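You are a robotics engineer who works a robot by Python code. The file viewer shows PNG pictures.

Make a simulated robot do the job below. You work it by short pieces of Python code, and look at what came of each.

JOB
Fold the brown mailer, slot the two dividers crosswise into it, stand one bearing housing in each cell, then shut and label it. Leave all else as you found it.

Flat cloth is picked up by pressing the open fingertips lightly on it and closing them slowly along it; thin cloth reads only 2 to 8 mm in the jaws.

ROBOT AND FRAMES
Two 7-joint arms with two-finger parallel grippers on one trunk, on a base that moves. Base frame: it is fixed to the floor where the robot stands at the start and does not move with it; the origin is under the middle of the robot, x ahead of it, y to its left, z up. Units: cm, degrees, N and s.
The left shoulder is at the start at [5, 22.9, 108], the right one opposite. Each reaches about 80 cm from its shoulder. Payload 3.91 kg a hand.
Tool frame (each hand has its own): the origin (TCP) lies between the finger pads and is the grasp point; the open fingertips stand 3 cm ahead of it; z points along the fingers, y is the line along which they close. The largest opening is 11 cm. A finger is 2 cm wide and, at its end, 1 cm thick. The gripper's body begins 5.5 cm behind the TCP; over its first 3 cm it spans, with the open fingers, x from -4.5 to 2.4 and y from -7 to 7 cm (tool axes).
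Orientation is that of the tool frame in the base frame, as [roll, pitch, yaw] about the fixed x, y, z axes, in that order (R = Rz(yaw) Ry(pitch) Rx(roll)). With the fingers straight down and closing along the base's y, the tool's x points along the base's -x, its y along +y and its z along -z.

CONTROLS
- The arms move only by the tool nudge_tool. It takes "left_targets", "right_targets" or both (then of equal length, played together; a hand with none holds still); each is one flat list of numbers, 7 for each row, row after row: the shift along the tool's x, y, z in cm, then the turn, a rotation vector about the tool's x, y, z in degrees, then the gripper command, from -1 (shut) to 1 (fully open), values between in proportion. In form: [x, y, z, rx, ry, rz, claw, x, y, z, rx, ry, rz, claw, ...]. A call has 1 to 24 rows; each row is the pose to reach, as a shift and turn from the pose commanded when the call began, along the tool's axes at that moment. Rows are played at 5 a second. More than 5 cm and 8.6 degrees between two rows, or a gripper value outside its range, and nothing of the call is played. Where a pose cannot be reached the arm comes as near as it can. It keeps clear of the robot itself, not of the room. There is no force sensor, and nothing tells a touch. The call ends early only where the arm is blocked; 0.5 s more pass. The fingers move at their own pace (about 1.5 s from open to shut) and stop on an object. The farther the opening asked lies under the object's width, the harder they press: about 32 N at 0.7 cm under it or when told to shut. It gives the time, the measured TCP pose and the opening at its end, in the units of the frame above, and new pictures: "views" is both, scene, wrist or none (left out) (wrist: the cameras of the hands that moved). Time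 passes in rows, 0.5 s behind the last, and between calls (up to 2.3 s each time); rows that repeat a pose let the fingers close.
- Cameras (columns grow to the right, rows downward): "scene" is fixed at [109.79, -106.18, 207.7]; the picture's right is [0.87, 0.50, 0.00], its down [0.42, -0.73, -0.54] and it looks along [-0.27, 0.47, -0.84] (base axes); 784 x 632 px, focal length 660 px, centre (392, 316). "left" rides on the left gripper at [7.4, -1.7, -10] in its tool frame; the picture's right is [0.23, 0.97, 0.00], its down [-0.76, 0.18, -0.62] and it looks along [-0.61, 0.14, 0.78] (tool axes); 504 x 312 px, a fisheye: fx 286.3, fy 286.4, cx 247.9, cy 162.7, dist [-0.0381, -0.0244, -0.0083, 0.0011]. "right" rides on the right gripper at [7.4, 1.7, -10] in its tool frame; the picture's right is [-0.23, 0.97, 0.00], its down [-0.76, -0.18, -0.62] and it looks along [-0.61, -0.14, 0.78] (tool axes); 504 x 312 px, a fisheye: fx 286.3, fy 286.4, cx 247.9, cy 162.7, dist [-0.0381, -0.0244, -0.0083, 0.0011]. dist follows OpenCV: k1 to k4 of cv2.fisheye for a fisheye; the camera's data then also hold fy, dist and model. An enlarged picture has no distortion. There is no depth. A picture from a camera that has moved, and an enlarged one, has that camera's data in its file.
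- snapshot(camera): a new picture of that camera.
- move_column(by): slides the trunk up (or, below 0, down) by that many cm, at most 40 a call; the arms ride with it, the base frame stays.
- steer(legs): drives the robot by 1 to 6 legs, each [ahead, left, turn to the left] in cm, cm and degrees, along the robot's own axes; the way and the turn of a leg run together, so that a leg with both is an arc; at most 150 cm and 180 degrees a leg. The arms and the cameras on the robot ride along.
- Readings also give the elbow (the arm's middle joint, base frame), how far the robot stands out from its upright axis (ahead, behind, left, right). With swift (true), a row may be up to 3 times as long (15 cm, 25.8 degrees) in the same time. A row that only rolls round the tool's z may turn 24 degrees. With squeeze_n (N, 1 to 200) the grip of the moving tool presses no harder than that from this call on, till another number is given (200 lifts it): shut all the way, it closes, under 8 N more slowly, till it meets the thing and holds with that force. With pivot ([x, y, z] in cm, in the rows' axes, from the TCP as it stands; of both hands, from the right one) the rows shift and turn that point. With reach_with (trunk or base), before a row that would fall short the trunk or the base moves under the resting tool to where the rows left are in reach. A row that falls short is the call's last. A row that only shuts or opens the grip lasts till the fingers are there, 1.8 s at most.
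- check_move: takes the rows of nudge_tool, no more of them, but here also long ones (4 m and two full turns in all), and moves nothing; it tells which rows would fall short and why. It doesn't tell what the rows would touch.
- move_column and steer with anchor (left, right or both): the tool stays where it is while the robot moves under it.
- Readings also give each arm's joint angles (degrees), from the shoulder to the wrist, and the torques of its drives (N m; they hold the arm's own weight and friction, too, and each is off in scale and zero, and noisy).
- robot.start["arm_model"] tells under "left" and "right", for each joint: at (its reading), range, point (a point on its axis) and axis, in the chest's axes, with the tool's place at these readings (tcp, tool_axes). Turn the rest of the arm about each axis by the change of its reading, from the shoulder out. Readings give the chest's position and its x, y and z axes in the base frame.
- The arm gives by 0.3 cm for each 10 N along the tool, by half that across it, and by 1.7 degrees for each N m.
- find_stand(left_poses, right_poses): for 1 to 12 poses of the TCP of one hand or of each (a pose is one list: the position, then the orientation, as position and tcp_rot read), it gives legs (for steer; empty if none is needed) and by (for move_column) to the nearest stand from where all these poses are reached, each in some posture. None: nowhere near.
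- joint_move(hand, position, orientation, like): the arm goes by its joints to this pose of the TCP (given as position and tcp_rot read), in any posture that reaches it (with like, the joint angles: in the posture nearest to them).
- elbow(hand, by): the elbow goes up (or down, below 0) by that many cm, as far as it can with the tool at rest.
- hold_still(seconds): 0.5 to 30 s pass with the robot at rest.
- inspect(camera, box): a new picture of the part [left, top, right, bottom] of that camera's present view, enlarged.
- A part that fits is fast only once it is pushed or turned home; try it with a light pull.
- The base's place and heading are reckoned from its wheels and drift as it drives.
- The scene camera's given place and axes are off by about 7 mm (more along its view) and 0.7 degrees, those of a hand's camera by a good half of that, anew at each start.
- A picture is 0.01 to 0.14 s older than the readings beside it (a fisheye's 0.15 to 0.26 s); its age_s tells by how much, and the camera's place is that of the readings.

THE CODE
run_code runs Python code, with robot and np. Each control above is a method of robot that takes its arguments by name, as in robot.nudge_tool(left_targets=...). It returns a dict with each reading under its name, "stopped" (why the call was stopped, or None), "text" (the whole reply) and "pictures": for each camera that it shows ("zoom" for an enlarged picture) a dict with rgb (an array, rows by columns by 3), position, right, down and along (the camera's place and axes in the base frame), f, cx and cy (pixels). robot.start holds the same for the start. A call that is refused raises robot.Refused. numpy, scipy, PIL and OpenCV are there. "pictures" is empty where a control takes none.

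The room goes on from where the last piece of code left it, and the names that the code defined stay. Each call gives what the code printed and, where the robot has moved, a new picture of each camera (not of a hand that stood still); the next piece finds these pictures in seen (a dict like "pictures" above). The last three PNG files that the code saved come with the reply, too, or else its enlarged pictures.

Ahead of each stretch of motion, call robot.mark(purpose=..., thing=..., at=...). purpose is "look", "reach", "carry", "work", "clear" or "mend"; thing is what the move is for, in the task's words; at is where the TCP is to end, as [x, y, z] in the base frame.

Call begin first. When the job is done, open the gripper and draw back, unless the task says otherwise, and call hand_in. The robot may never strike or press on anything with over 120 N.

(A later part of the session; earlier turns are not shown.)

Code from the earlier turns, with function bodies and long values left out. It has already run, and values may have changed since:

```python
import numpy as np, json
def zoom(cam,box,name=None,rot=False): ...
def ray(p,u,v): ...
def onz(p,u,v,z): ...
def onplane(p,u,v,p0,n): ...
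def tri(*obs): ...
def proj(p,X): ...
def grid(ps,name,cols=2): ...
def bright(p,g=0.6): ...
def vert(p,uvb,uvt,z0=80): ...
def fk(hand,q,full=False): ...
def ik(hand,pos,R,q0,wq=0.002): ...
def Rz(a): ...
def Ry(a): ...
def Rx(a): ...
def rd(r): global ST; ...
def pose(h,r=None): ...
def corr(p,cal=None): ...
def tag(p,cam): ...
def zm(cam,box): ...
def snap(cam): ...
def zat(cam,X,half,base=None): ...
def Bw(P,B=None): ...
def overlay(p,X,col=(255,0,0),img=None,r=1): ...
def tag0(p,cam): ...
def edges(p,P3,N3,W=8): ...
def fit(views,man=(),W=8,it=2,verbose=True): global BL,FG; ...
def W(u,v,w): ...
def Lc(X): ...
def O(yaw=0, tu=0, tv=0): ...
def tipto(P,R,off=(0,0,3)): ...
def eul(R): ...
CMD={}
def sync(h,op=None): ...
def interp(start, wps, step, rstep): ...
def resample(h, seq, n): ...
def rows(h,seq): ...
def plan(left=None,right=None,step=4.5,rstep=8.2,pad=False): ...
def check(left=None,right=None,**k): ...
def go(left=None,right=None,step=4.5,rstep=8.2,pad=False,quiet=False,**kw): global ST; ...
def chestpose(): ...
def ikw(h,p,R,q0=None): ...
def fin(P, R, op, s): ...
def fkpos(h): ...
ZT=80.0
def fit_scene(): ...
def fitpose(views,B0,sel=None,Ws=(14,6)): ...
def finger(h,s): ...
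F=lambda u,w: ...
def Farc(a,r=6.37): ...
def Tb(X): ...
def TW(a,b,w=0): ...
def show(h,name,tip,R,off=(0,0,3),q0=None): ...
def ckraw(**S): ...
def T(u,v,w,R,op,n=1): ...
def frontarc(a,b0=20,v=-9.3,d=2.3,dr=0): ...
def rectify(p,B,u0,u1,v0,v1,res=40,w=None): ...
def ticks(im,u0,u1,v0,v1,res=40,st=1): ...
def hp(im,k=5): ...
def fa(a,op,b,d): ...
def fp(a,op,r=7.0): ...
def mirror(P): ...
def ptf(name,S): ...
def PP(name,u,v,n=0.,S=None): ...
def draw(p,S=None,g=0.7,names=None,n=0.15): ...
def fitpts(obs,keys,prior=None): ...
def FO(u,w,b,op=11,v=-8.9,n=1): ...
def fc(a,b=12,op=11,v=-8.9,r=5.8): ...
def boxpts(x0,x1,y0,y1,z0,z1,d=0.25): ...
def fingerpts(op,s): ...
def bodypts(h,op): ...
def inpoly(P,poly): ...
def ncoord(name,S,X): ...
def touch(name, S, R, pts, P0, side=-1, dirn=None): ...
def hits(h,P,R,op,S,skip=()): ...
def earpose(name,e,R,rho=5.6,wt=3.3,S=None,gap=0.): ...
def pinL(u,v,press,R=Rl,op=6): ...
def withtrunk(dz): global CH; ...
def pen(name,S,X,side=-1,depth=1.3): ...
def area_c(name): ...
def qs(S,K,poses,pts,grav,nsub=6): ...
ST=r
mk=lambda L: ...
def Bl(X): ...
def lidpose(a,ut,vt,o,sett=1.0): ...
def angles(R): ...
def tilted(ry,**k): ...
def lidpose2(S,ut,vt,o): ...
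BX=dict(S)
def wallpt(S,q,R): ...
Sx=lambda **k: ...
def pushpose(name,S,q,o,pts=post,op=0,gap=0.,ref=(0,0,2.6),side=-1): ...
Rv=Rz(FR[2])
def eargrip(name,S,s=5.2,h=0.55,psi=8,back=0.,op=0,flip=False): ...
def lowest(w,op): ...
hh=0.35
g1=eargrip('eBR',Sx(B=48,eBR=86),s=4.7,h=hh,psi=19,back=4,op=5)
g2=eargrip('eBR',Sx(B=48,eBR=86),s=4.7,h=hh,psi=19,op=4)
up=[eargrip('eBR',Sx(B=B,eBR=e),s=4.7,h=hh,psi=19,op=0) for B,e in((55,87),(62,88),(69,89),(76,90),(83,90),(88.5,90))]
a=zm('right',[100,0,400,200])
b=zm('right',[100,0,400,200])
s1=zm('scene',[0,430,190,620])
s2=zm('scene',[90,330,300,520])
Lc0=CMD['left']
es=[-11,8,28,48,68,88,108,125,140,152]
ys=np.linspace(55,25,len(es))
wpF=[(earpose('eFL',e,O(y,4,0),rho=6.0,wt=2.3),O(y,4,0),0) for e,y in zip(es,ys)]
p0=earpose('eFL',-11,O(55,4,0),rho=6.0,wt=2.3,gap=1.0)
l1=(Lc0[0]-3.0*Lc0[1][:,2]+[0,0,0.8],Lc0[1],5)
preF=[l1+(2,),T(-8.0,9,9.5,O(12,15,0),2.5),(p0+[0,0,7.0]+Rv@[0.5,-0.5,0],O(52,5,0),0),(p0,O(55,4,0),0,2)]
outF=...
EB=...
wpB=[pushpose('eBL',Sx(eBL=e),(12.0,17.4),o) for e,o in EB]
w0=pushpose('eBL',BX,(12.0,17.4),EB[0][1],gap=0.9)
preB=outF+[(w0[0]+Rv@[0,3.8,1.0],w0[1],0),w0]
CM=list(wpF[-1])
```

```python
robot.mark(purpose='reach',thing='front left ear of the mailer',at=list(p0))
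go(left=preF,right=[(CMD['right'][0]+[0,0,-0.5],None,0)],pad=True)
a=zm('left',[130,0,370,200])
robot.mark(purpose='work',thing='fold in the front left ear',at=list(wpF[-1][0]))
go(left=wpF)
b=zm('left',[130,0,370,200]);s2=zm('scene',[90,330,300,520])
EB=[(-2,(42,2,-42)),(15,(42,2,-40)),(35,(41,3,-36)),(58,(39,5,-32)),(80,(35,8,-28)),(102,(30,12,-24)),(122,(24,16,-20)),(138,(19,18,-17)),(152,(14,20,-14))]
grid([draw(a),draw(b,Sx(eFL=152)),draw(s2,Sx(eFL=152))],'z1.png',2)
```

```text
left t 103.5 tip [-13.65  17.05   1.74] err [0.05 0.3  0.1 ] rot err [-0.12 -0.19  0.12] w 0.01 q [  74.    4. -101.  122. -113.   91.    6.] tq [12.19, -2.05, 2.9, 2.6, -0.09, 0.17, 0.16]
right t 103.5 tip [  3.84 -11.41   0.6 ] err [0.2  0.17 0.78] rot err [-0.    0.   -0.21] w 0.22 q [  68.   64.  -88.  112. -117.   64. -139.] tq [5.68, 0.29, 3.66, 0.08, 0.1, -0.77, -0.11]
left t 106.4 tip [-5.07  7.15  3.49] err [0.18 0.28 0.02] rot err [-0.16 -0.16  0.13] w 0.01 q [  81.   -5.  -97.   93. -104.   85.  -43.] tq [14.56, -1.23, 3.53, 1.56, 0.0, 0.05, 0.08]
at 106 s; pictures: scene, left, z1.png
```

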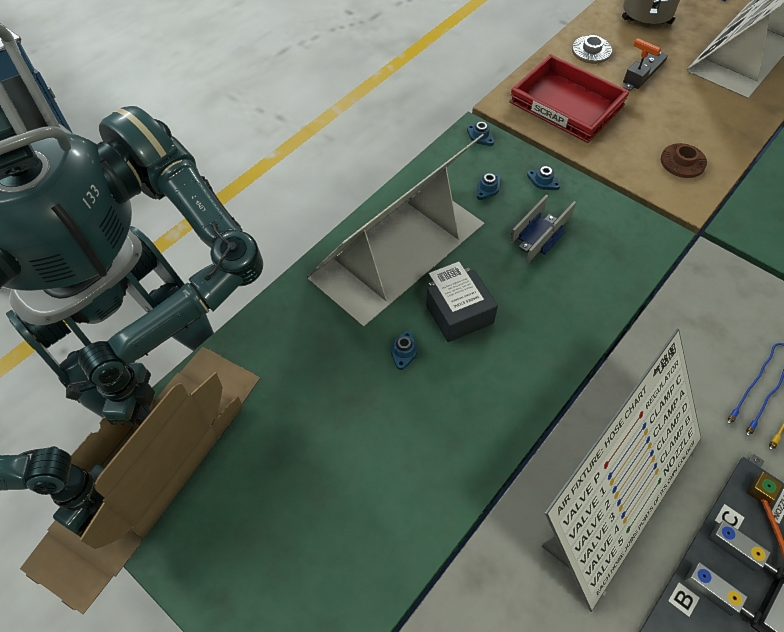

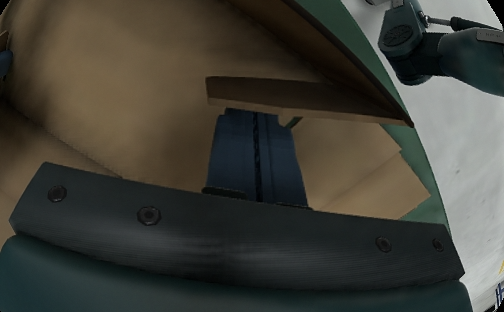

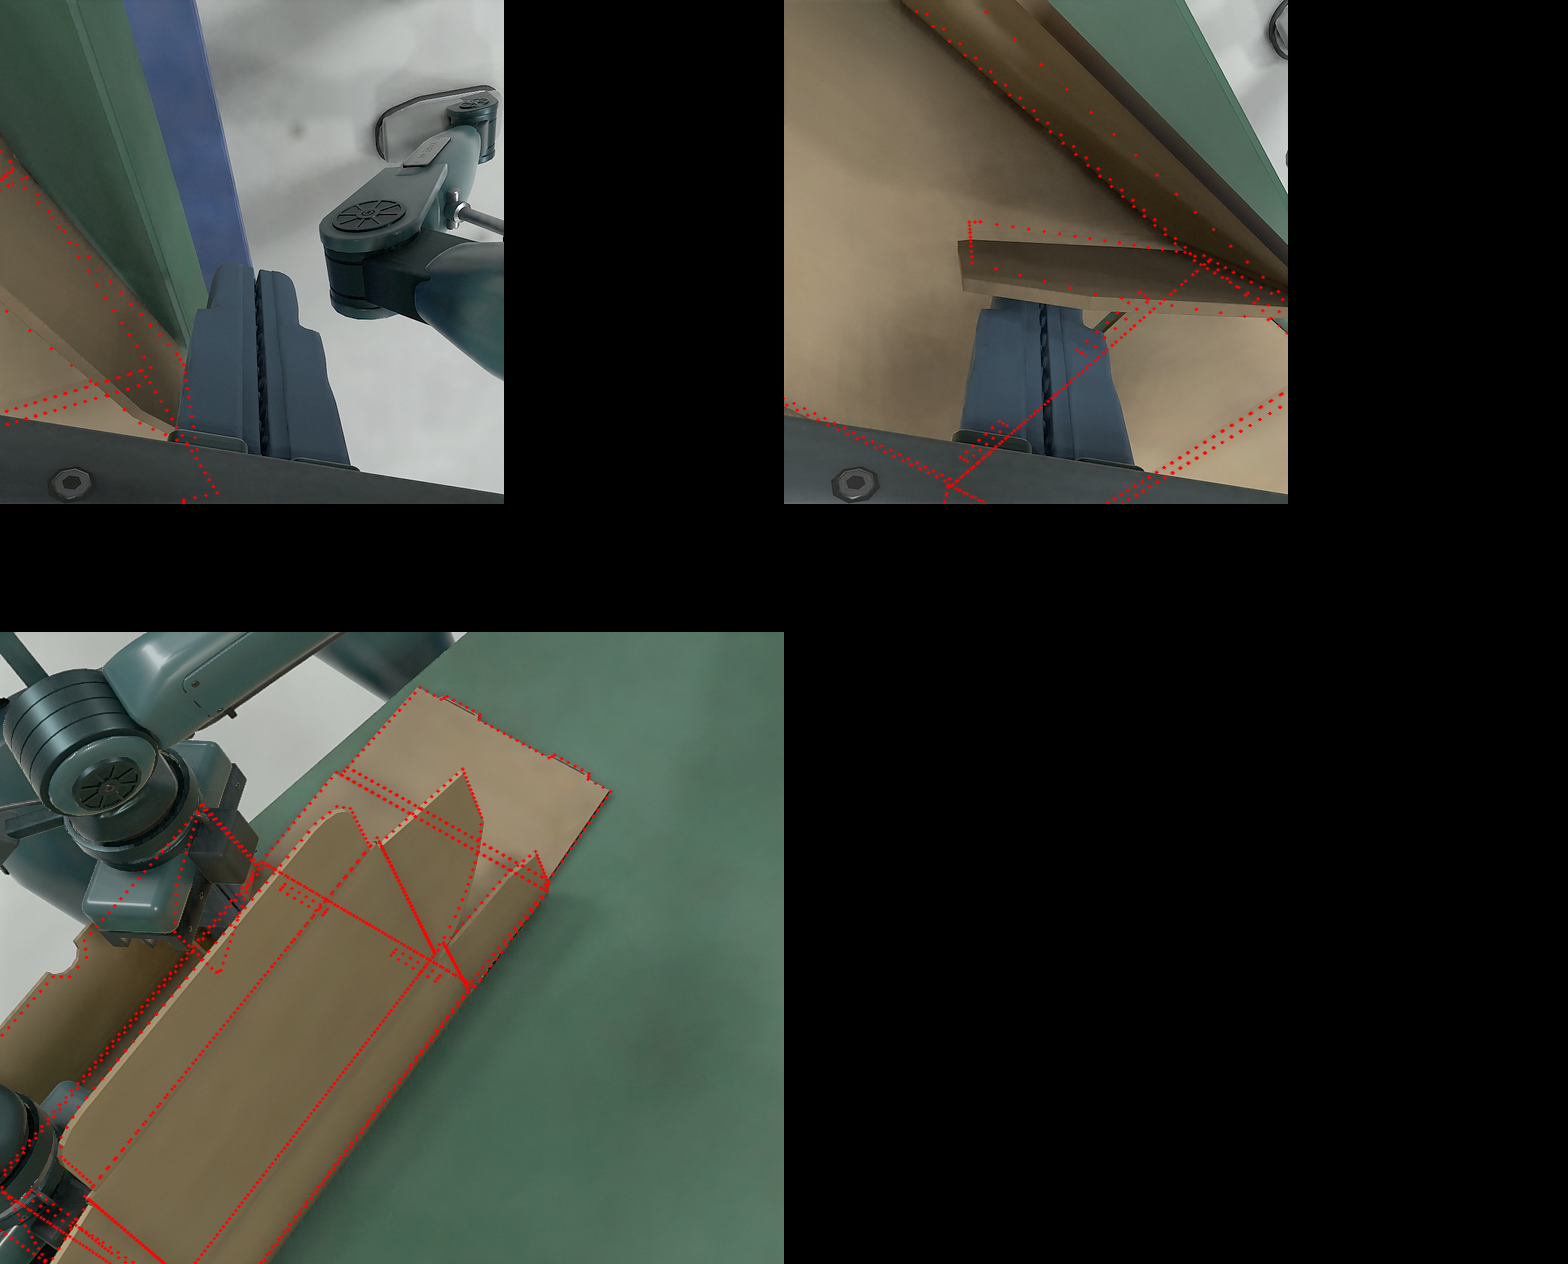

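```python
CMD['left'][0]=CMD['left'][0]+Rv@[0.1,0.27,0]
wpB=[pushpose('eBL',Sx(eBL=e),(12.0,17.4),o) for e,o in EB]
w0=pushpose('eBL',BX,(12.0,17.4),EB[0][1],gap=0.9)
outF=[(wpF[-3][0]+[0,0,0.8],wpF[-2][1],0),(wpF[-5][0]+[0,0,5.4],O(30,4,-5),0),T(1,19,9,O(36,5,-20),0),T(8,23,6,O(40,4,-36),0)]
preB=outF+[(w0[0]+Rv@[0,3.8,1.0],w0[1],0),w0+(2,)]
H=[hits('left',P,R,o,Sx(eFL=75)) for P,R,o in interp(CMD['left'],preB,1.5,5)][5:]+[hits('left',*w,Sx(eFL=75,eBL=e)) for w,(e,o) in zip(wpB,EB)]
print(H)
if not any(H):
    robot.mark(purpose='reach',thing='back left ear of the mailer',at=list(w0[0]))
    go(left=preB)
    BX['eFL']=73
    a=zm('left',[100,0,400,200])
    robot.mark(purpose='work',thing='fold in the back left ear',at=list(wpB[-1][0]))
    go(left=wpB)
    b=zm('left',[130,0,370,200]);s2=zm('scene',[90,330,300,520])
    grid([draw(a),draw(b,Sx(eBL=152)),draw(s2,Sx(eBL=152))],'z1.png',2)
```

```text
[{}, {}, {}, {}, {}, {}, {}, {}, {}, {}, {}, {}, {}, {}, {}, {}, {}, {}, {}, {}, {}, {}, {}, {}, {}, {}, {}, {}, {}, {}, {}, {}]
left t 109.5 tip [11.73 17.    3.34] err [ 0.06 -0.02 -0.07] rot err [-0.    0.03 -0.03] w 0.01 q [ 65.  39. -84.  99. -96.  44. -72.] tq [16.37, 2.05, 3.63, 2.78, 0.07, -0.76, 0.17]
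left t 111.8 tip [4.27 7.15 3.7 ] err [-0.2   0.04  0.1 ] rot err [ 0.13 -0.19  0.05] w 0.01 q [  80.    4.  -99.   98. -125.   76.  -51.] tq [17.07, -0.96, 3.73, 1.82, -0.46, 0.15, 0.13]
at 112 s; pictures: scene, left, z1.png
```

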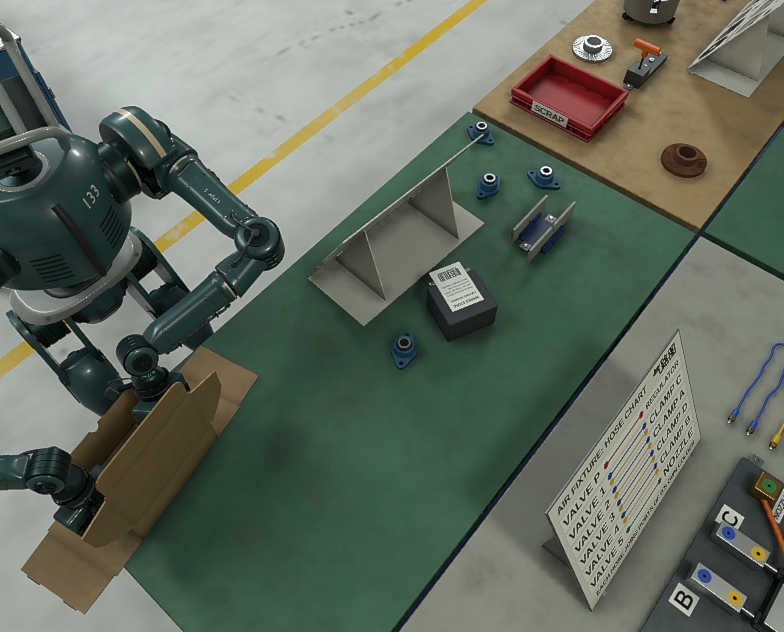

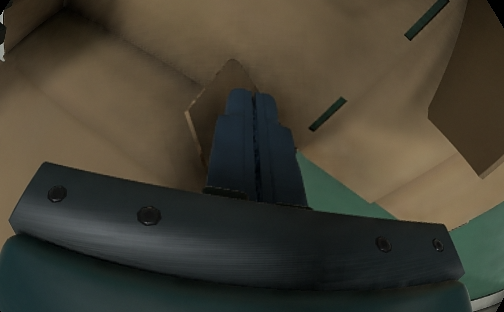

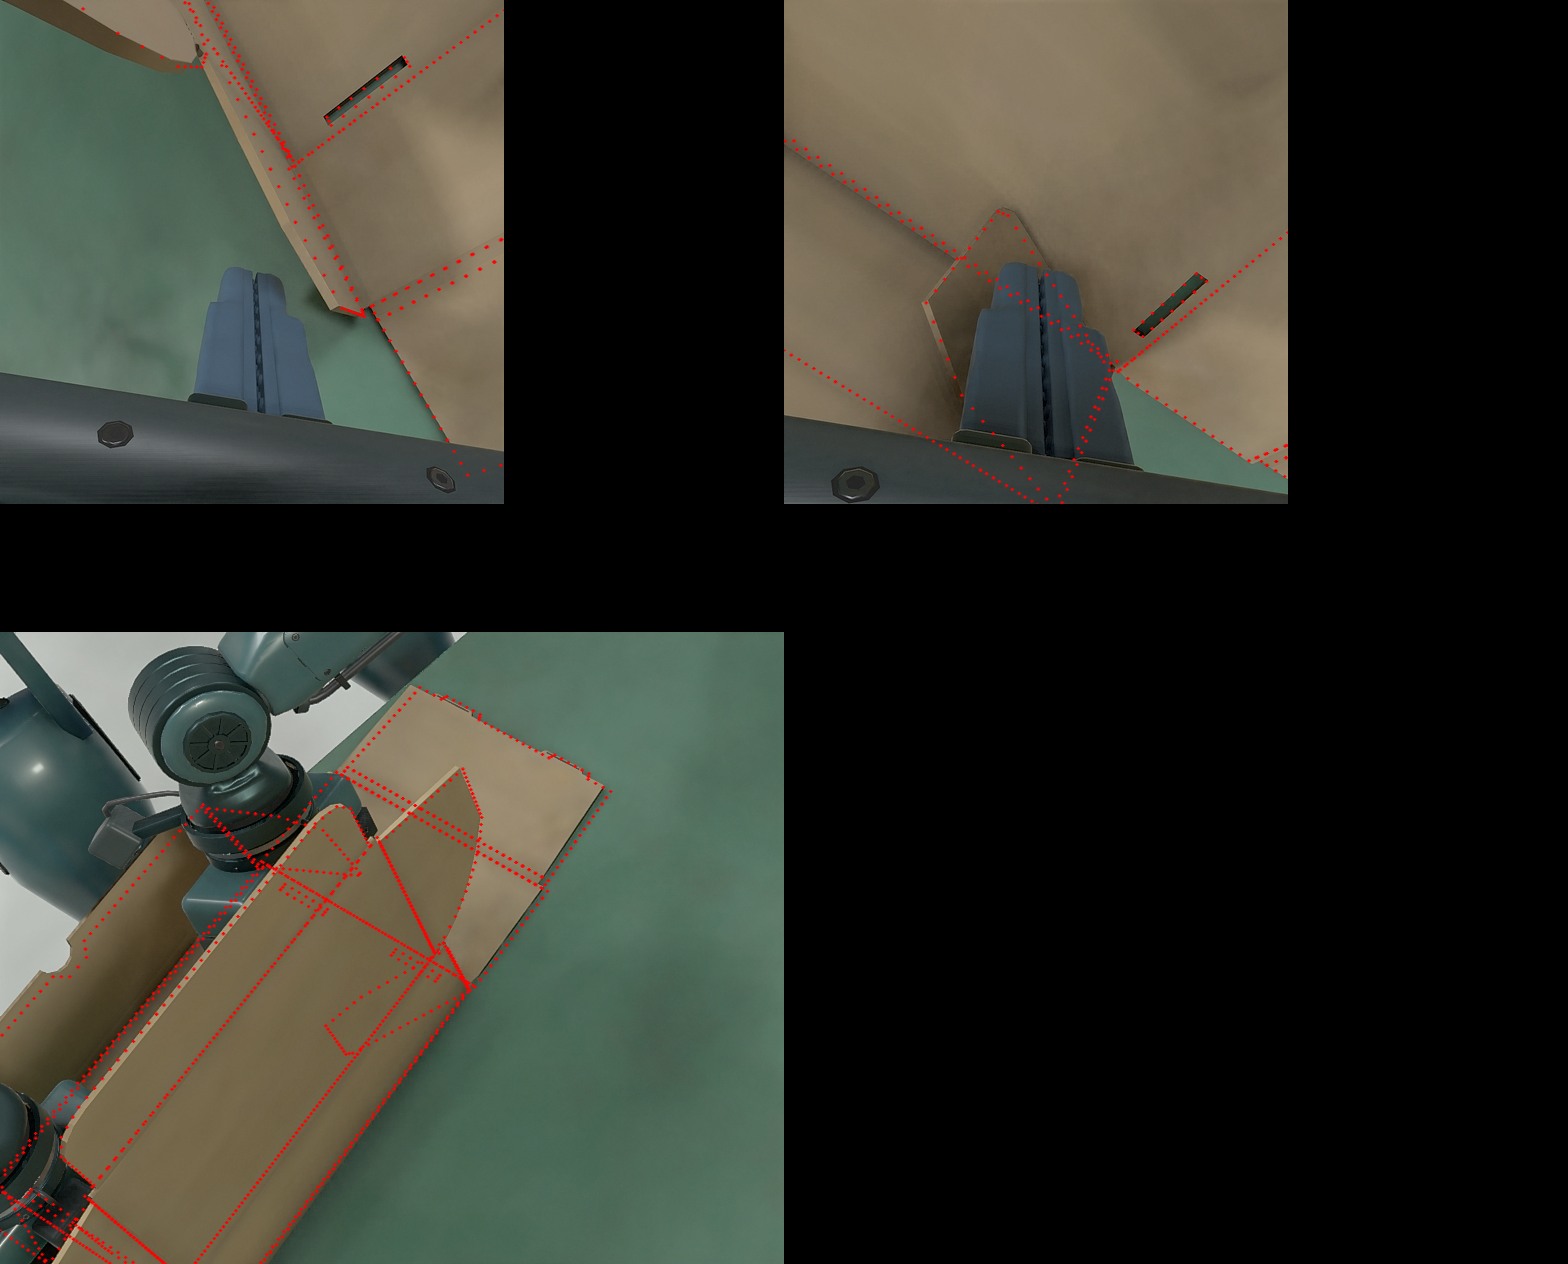

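```python
BX.update(yaw=BX['yaw']+0.5);FR=np.array([BX['x']-0.1,BX['y']+0.05,BX['yaw']]);BX.update(x=FR[0],y=FR[1]);Rv=Rz(FR[2])
Rhold=[CMD['right'][0].copy(),CMD['right'][1].copy()]
def rolled(a):
    Q=Rv@Rx(a)@Rv.T;c=W(0,-15.5,0);p=Rhold[0]+[0,0,0.8]
    return (c+Q@(p-c),Q@Rhold[1],0)
bk=[pushpose('eBL',Sx(eBL=e),(12.0,17.4),o) for e,o in((128,(14,16,-18)),(104,(12,12,-24)),(84,(9,8,-30)))]
Lw=bk+[T(2.0,19,7,O(5,4,-38),0),T(0.3,26,7.5,O(0,1,-46),0),T(0,30.0,3.0,O(0,0,-48),0)]
S,n=plan(Lw)
Rw=[(Rhold[0],Rhold[1],0,n-3),rolled(0),rolled(2.5),rolled(5)]
print([hits('left',P,R,o,Sx(eBL=76)) for P,R,o in S['left']][3:])
ckraw(left=S['left'],right=interp(CMD['right'],Rw,4.5,8.2))
robot.mark(purpose='reach',thing='left side wall of the mailer',at=list(Lw[-1][0]))
go(left=Lw,right=Rw)
BX.update(eBL=76)
S5=Sx(rx=5,z=15.5*np.sin(np.radians(5)))
a=zm('left',[0,0,330,200]);s2=zm('scene',[90,330,300,520])
grid([draw(a,S5),draw(s2,S5)],'z1.png',2)
```

```text
[{}, {}, {}, {}, {}, {}]
every row is in reach
left t 114.7 tip [ 0.02 29.87  3.26] err [ 0.01 -0.14  0.27] rot err [ 0.2 -0.2  0.1] w 0.01 q [  69.   71. -103.  128.  -90.   25. -125.] tq [8.93, 3.74, 2.48, 3.2, 0.19, -0.57, 0.09]
right t 114.7 tip [  3.7  -11.65   0.92] err [ 0.06  0.11 -0.04] rot err [-0.52 -0.1   0.2 ] w 0.22 q [  68.   66.  -86.  110. -111.   61. -143.] tq [9.52, 2.45, 7.18, 1.37, 0.0, -0.56, 0.01]
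at 115 s; pictures: scene, right, left, z1.png
```

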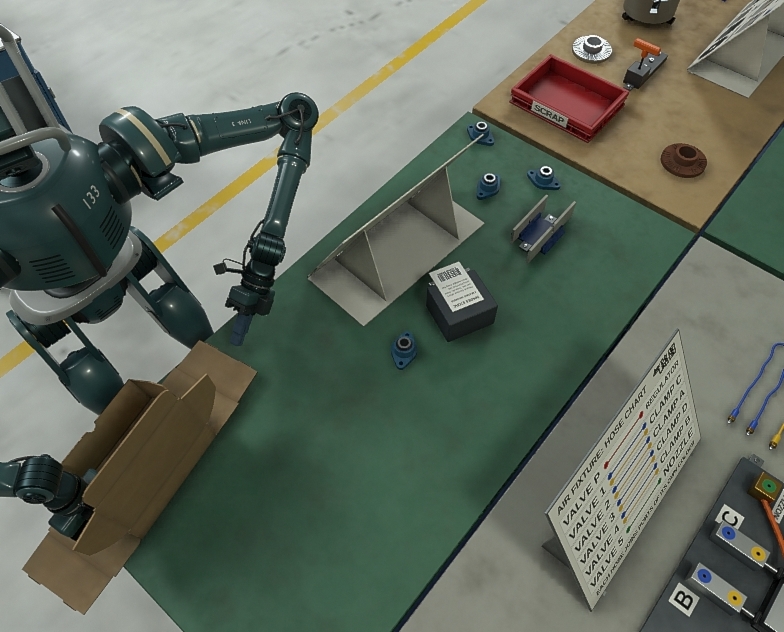

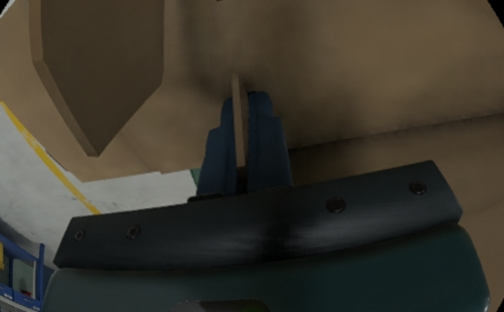

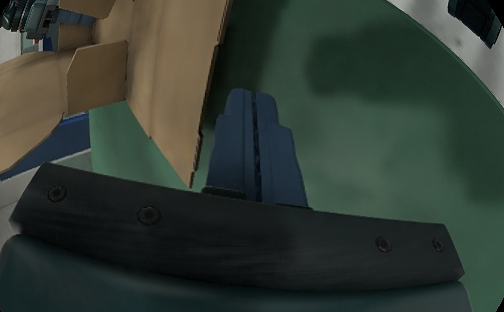

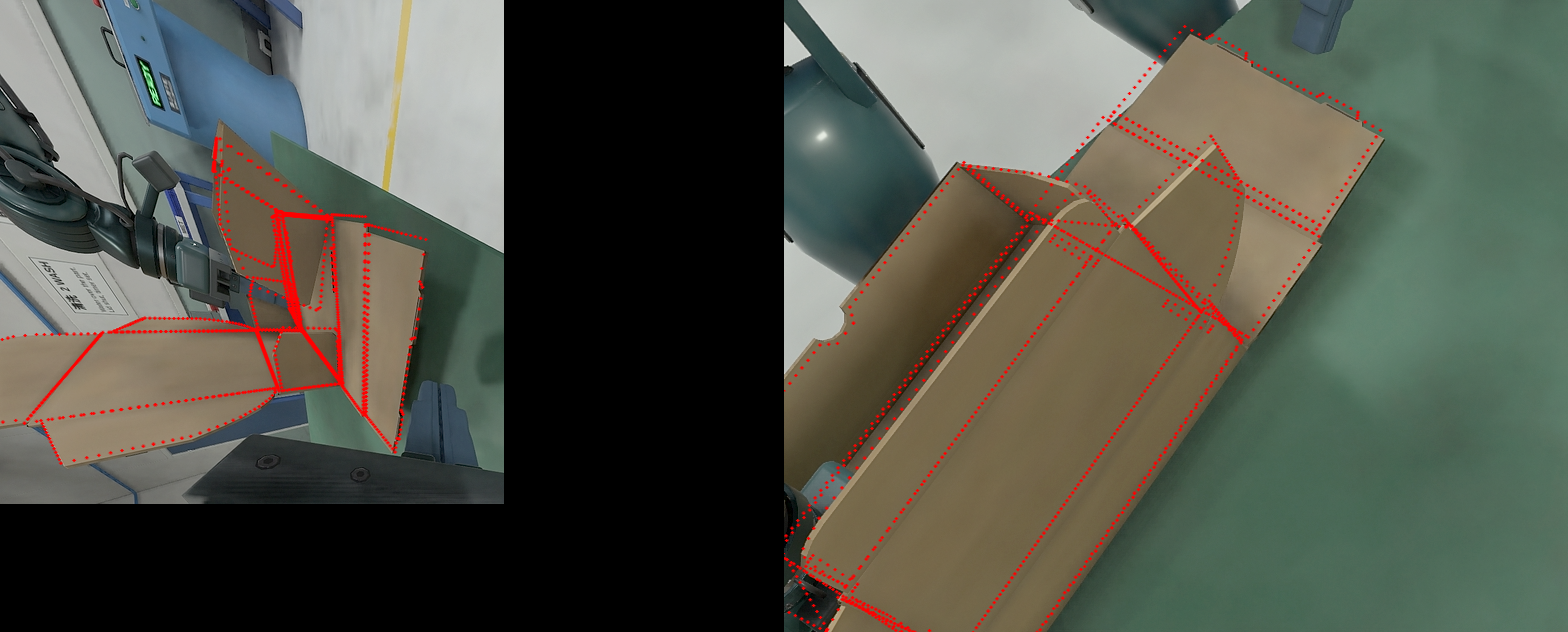

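```python
a=zm('left',[110,0,270,195]);b=zm('left',[0,0,150,140])
BXf=dict(BX);BX.update(S5)
grid([draw(a),draw(b)],'z1.png',2)
obs=[(s2,'IL',(-7.8,26.95,.15),(1190-784,35)),(s2,'IL',(7.8,26.95,.15),(1384-784,140)),(s2,'SL',(8.5,19.25,.15),(1321-784,245)),(s2,'F',(-15.57,11.58,0),(958-784,164)),(s2,'F',(-15.57,-1.3,0),(813-784,339)),(s2,'F',(-15.57,1.3,0),(841-784,307)),(s2,'WL',(29.2,17.12,0),(1215-784,146)),(s2,'base',(8.45,11.7,0),(1245-784,347)),(s2,'eFL',(-15.05,17.05,0),(1065-784,180))]
```

```text
at 115 s; pictures: z1.png
```

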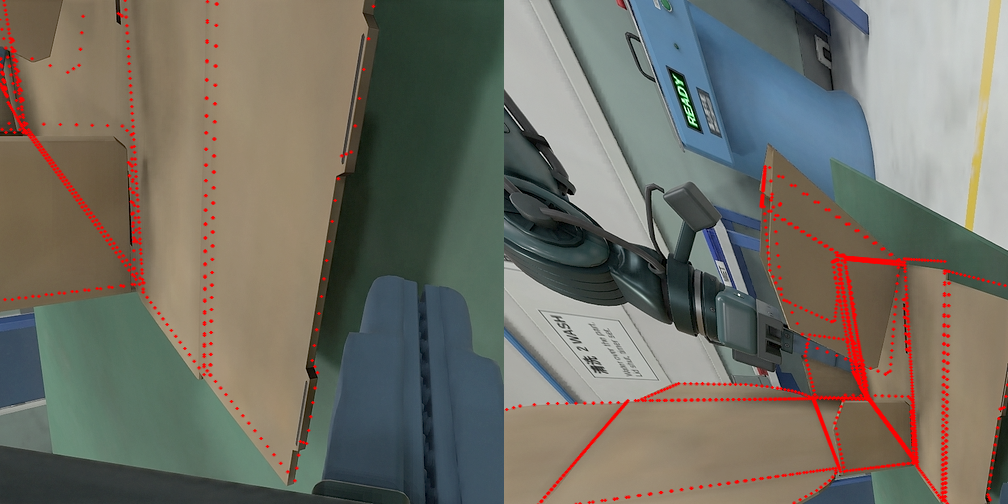

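```python
obs+=[(a,'IL',(7.8,26.95,.15),(289,485)),(a,'IL',(-2.85,26.95,.15),(336,175)),(a,'IL',(2.85,26.95,.15),(306,368)),(a,'SL',(8.5,19.25,.15),(198,379)),(a,'base',(8.4,11.75,.15),(136,293)),(b,'F',(-15.57,11.58,0),(770-504,144)),(b,'eFL',(-8.9,19.4,0),(877-504,365)),(a,'eBL',(9.05,19.55,0),(118,139))]
fitpts(obs,['x','y','yaw','z','ry','rx','SL','F','eFL','B','eBL'],{'rx':2,'ry':2,'z':1,'SL':3})
print(Lc(PP('IL',0,26.95,-.15)))
grid([draw(a),draw(b),draw(s2)],'z1.png',2)
```

```text
{'x': np.float64(43.88), 'y': np.float64(-92.81), 'yaw': np.float64(-0.76), 'z': np.float64(1.38), 'ry': np.float64(-0.79), 'rx': np.float64(4.82), 'SL': np.float64(-0.41), 'F': np.float64(69.73), 'eFL': np.float64(72.21), 'B': np.float64(86.48), 'eBL': np.float64(73.02)} res cm [ 0.08 -0.22 -0.06 -0.1  -0.15 -0.12  0.02 -0.31 -0.15 -0.04  0.03 -0.38  0.04 -0.   -0.09 -0.06 -2.1  -0.89 -0.04 -0.07  0.13  0.01  0.05  0.01  0.   -0.16
 -0.01 -0.29 -0.07  0.77  0.33  0.52  0.06 -0.03]
[ 0.51 26.65  3.54]
at 115 s; pictures: z1.png
```

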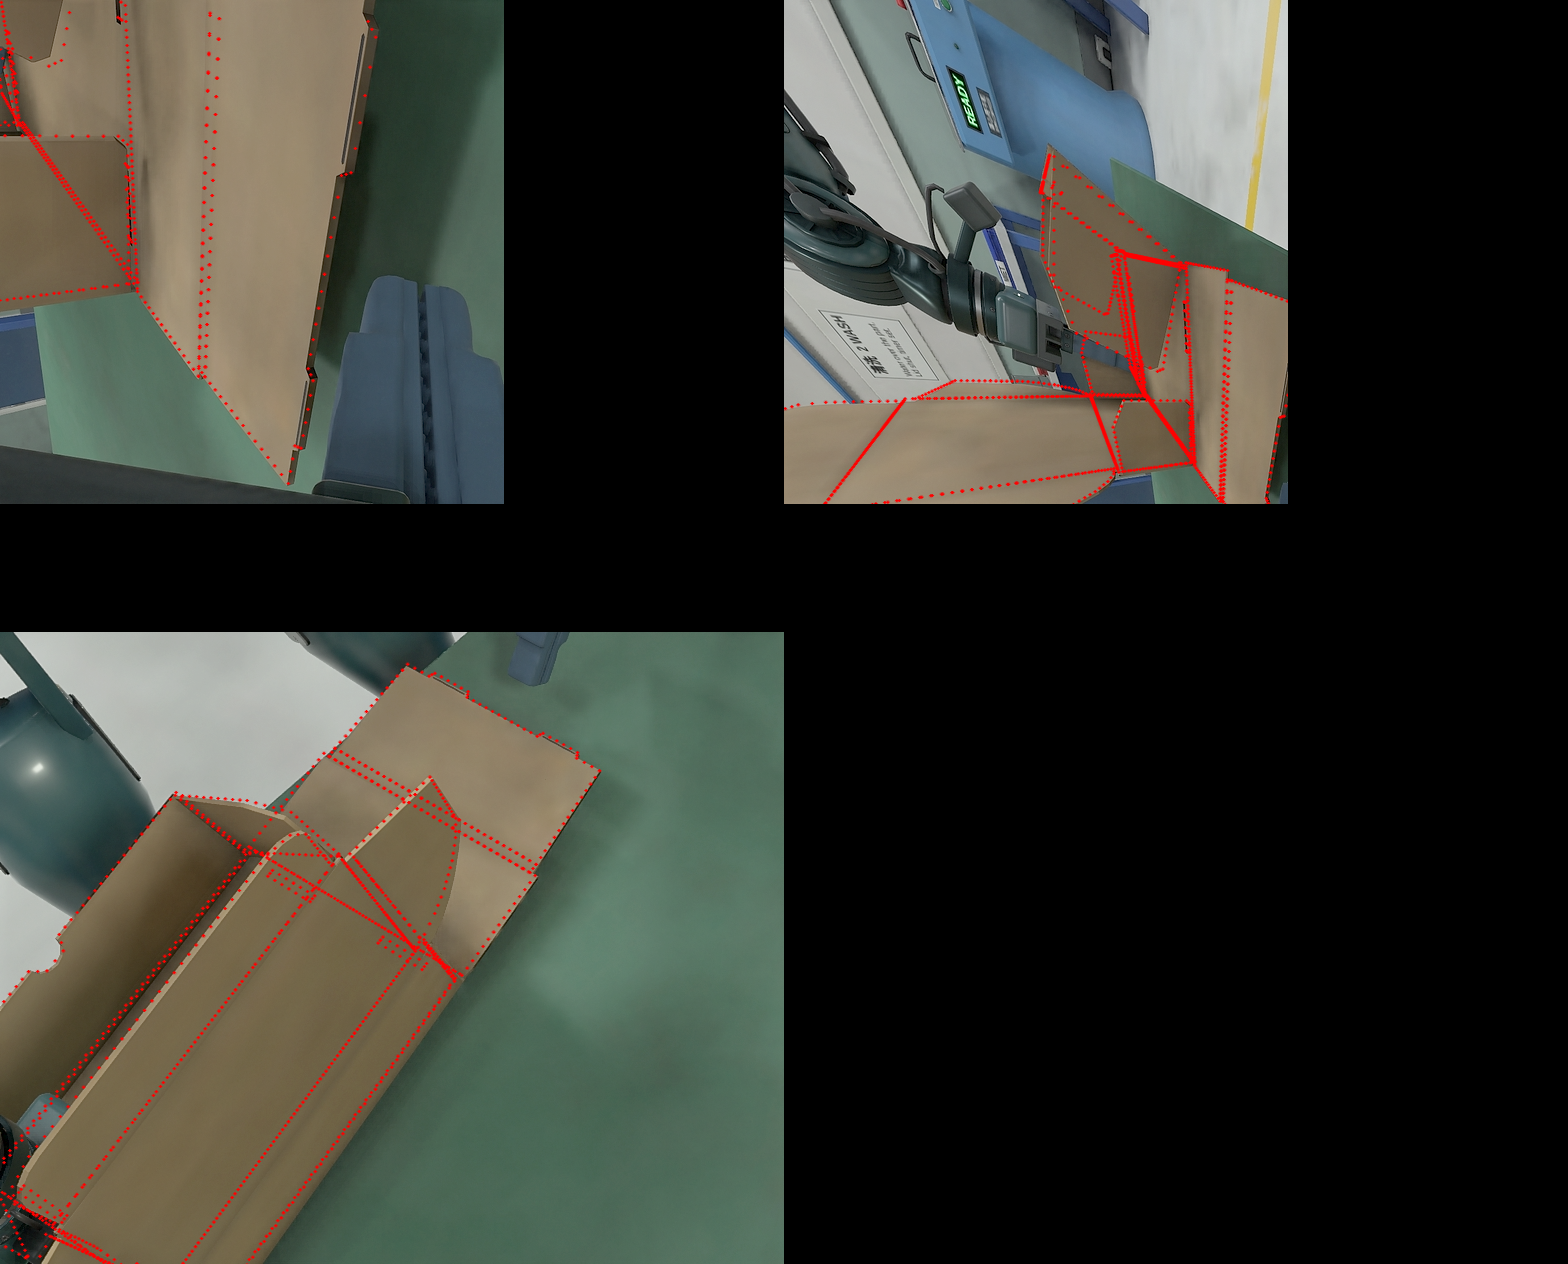

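```python
BX.update(x=44.0,y=-92.72,yaw=-0.6,z=0,rx=0,ry=0,F=68.5,eFL=73,eBL=74,B=87,SL=0);FR=np.array([BX['x'],BX['y'],BX['yaw']]);Rv=Rz(FR[2])
def sideS(n,S,roll=0,**k): return Sx(**{'S'+n:S,'T'+n:roll/2,'I'+n:roll/2},**k)
PA=[(14,-48),(25,-46),(38,-43),(51,-40),(64,-37),(77,-34),(88,-31)]
wpA=[pushpose('IL',sideS('L',S),(0,25.4),(0,0,tv)) for S,tv in PA]
for w in wpA: print(Lc(w[0]+3*w[1][:,2]))
Lw=[T(0,28.2,1.5,O(0,0,-48),0),T(0,26.0,1.35,O(0,0,-48),0,2)]
go(left=Lw)
robot.mark(purpose='work',thing='fold up the left side wall',at=list(wpA[-1][0]))
go(left=[wpA[0]+(3,),wpA[0],wpA[1]],right=[rolled(2.5),rolled(0),(Rhold[0],Rhold[1],0)],pad=True)
a=zm('left',[110,0,270,195]);b=zm('left',[0,0,150,140]);s2=zm('scene',[90,330,300,520])
grid([draw(p,sideS('L',25)) for p in(a,b,s2)],'z1.png',2)
```

```text
[-0.   25.32  0.65]
[ 0.   24.78  3.58]
[-0.   23.12  7.08]
[ 0.   21.04  9.61]
[ 0.   18.66 11.43]
[-0.   15.91 12.7 ]
[ 0.   13.38 13.26]
left t 115.7 tip [-0.19 25.91  1.49] err [-0.2  -0.1   0.15] rot err [ 0.3 -0.2  0.1] w 0.01 q [  70.   62. -105.  124. -100.   23. -113.] tq [10.68, 2.0, 2.96, 3.02, 0.04, -0.87, 0.18]
left t 117.2 tip [-0.16 24.56  3.77] err [-0.17 -0.23  0.2 ] rot err [ 0.1 -0.1  0.2] w 0.0 q [  72.   59. -102.  127. -104.   29. -104.] tq [12.41, 2.3, 3.22, 3.16, 0.17, -1.03, 0.08]
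right t 117.2 tip [  4.   -11.56   0.6 ] err [ 0.16 -0.1   0.78] rot err [ 0.1  -0.2  -0.07] w 0.22 q [  68.   65.  -87.  112. -117.   64. -139.] tq [5.64, 1.81, 3.52, 0.39, 0.01, -0.1, -0.3]
at 117 s; pictures: scene, right, left, z1.png
```

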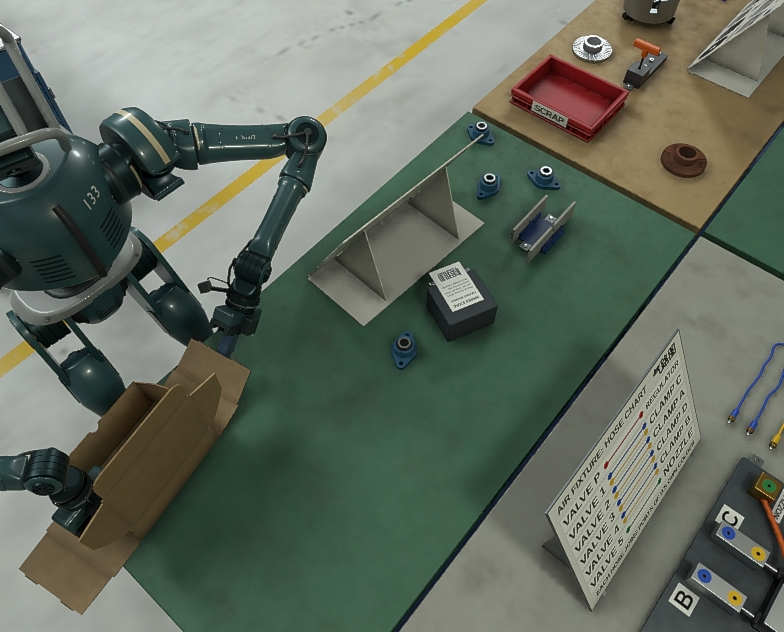

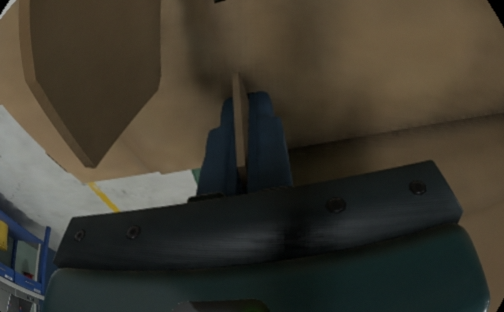

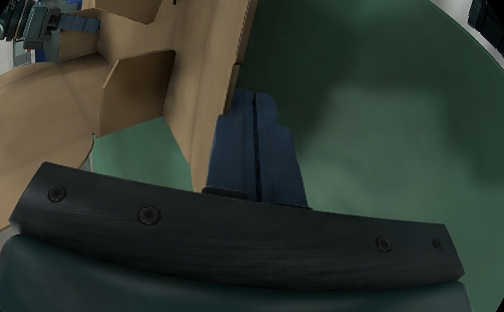

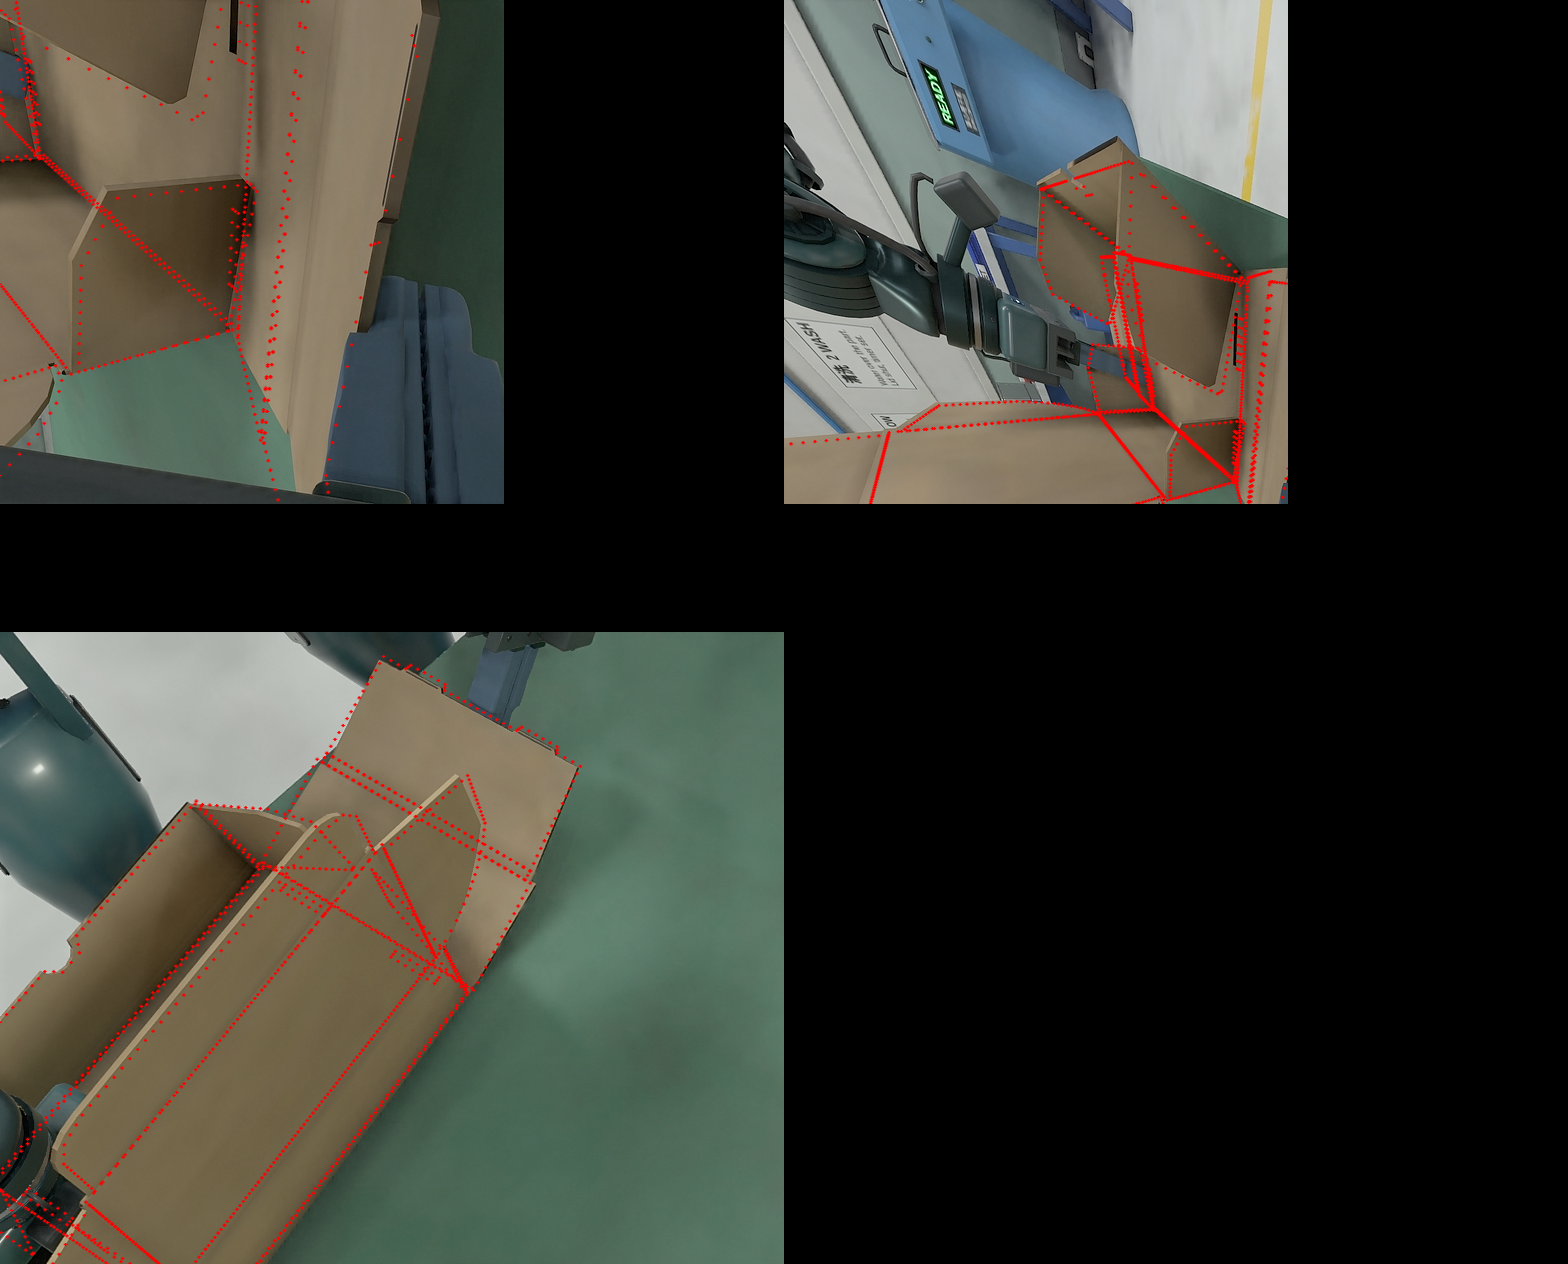

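```python
BX.update(SL=16,TL=9,IL=9)
obs=[(s2,'IL',(-7.8,26.95,.15),(380,660-632)),(s2,'IL',(7.8,26.95,.15),(577,769-632)),(s2,'SL',(8.5,19.25,.15),(535,885-632)),(s2,'F',(-15.57,11.58,0),(188,803-632)),(s2,'F',(-15.57,-1.3,0),(41,972-632)),(s2,'F',(-15.57,1.3,0),(69,940-632)),(s2,'WL',(29.2,17.12,0),(458,776-632)),(s2,'base',(8.45,11.7,0),(470,990-632)),
(a,'IL',(-2.85,26.95,.15),(382,220)),(a,'SL',(8.5,19.25,.15),(289,433)),(a,'base',(8.4,11.75,.15),(233,333)),(a,'eBL',(9.05,19.55,0),(241,177)),(a,'eBL',(13.85,19.55,0),(104,187)),(a,'eBL',(15.05,17.05,0),(70,259)),(a,'eFL',(-9.05,19.55,0),(171,103)),(a,'eFL',(-8.72,19.2,0),(187,97)),(a,'base',(-2.72,11.2,.15),(234,53)),(b,'F',(-15.57,11.58,0),(1117-784,137))]
fitpts(obs,['x','y','yaw','z','rx','SL','TL','IL','F','eFL','B','eBL'],{'rx':.5,'z':.2,'TL':5,'IL':5})
print(Bl(PP('eBL',8.72,19.2)),Bl(PP('eFL',-8.72,19.2)))
for k,q in(('eBL',(8.72,19.2,-.15)),('eFL',(-8.72,19.2,-.15))):
    R_,t_=ptf('SL',BX);print(k,(PP(k,*q)-t_)@R_)
grid([draw(a),draw(b),draw(s2),bright(zm('left',[130,20,210,130]))],'z1.png',2)
```

```text
{'x': np.float64(43.97), 'y': np.float64(-92.85), 'yaw': np.float64(0.0), 'z': np.float64(0.09), 'rx': np.float64(0.98), 'SL': np.float64(12.3), 'TL': np.float64(9.04), 'IL': np.float64(10.25), 'F': np.float64(66.05), 'eFL': np.float64(72.55), 'B': np.float64(87.41), 'eBL': np.float64(75.22)} res cm [-0.06 -0.08 -0.01 -0.17  0.02 -0.17 -0.26 -0.2  -0.38  0.07 -0.18 -0.2   0.01 -0.02 -0.12 -0.02  0.02  0.06  0.12  0.01 -0.15 -0.03  0.02  0.    0.    0.03
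 -0.04 -0.04  0.08  0.06 -0.08  0.05 -0.07  0.06  0.23  0.23]
[ 0.99 13.52  0.72] [-1.84 13.86  3.31]
eBL [ 1.03 13.78  0.33]
eFL [-1.89 14.66  2.76]
at 117 s; pictures: z1.png
```

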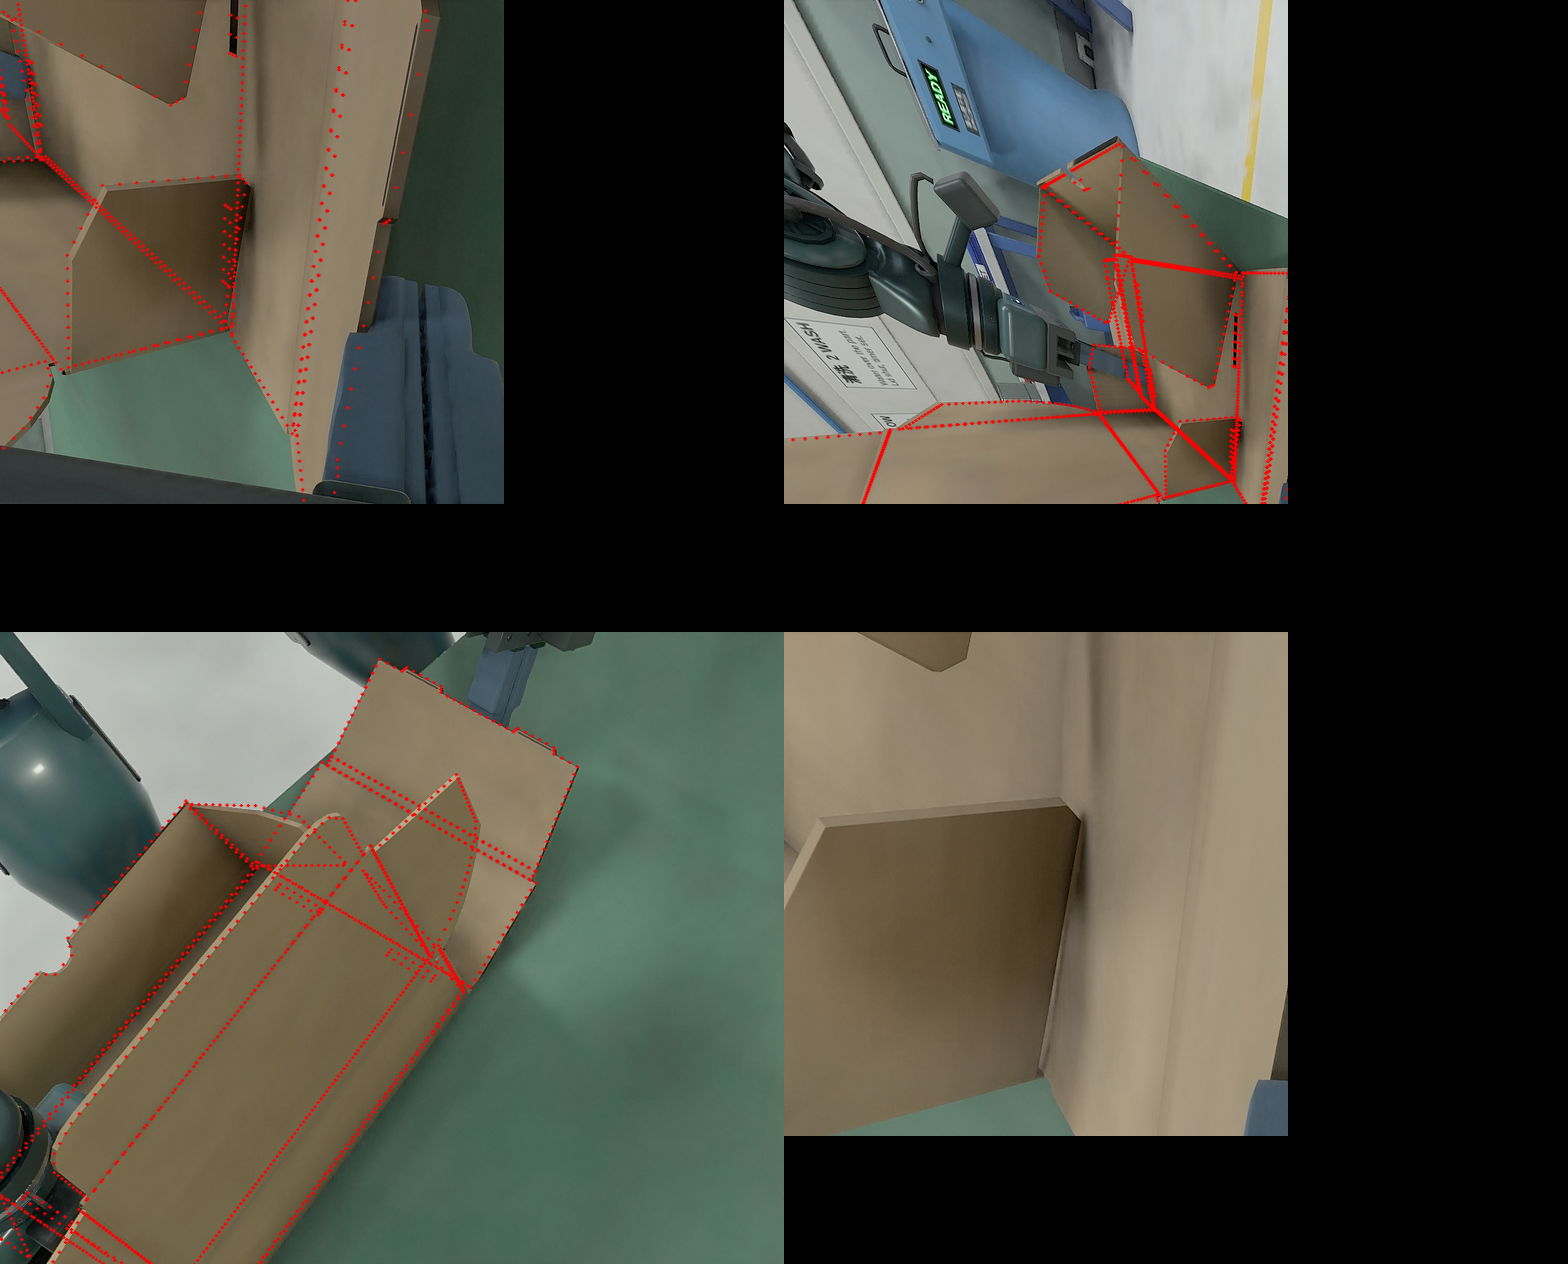

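```python
pS=zm('scene',[0,430,190,620]); pL=snap('left'); pR=snap('right')
grid([draw(pS),pS,draw(pL),pL],'z1.png',2)
print(ST['text'][:1500])
```

```text
clock: 117.2
left_position: [44.11, -66.01, 85.86]
left_tcp_rot: [-134.1, 0.1, 179.6]
left_width: 0.0
left_joint angles: [72.3, 59.4, -102.4, 126.6, -104.1, 28.7, -104.0]
left_joint torques: [12.41, 2.3, 3.22, 3.16, 0.17, -1.03, 0.08]
left_elbow: [39.26, -24.28, 107.64]
right_position: [46.97, -104.32, 83.46]
right_tcp_rot: [179.9, 17.7, 179.9]
right_width: 0.22
right_joint angles: [68.3, 64.6, -87.2, 111.8, -116.6, 64.1, -139.3]
right_joint torques: [5.64, 1.81, 3.52, 0.39, 0.01, -0.1, -0.3]
right_elbow: [16.39, -120.3, 108.28]
left joints allow a turn about the tool's z of: [140.0, -280.0]
right joints allow a turn about the tool's z of: [320.0, -30.0]
trunk travel left (down, up): [-36.0, 14.3]
robot x, y, heading: [8.23, -67.42, -12.0]
stands out: [48.2, 29.5, 54.9, 56.3]
chest position: [8.08, -67.37, 113.74]
chest axes: [[0.9788, -0.2047, 0.0009], [0.2047, 0.9788, -0.0004], [-0.0008, 0.0006, 1.0]]
at 117 s; pictures: z1.png
```

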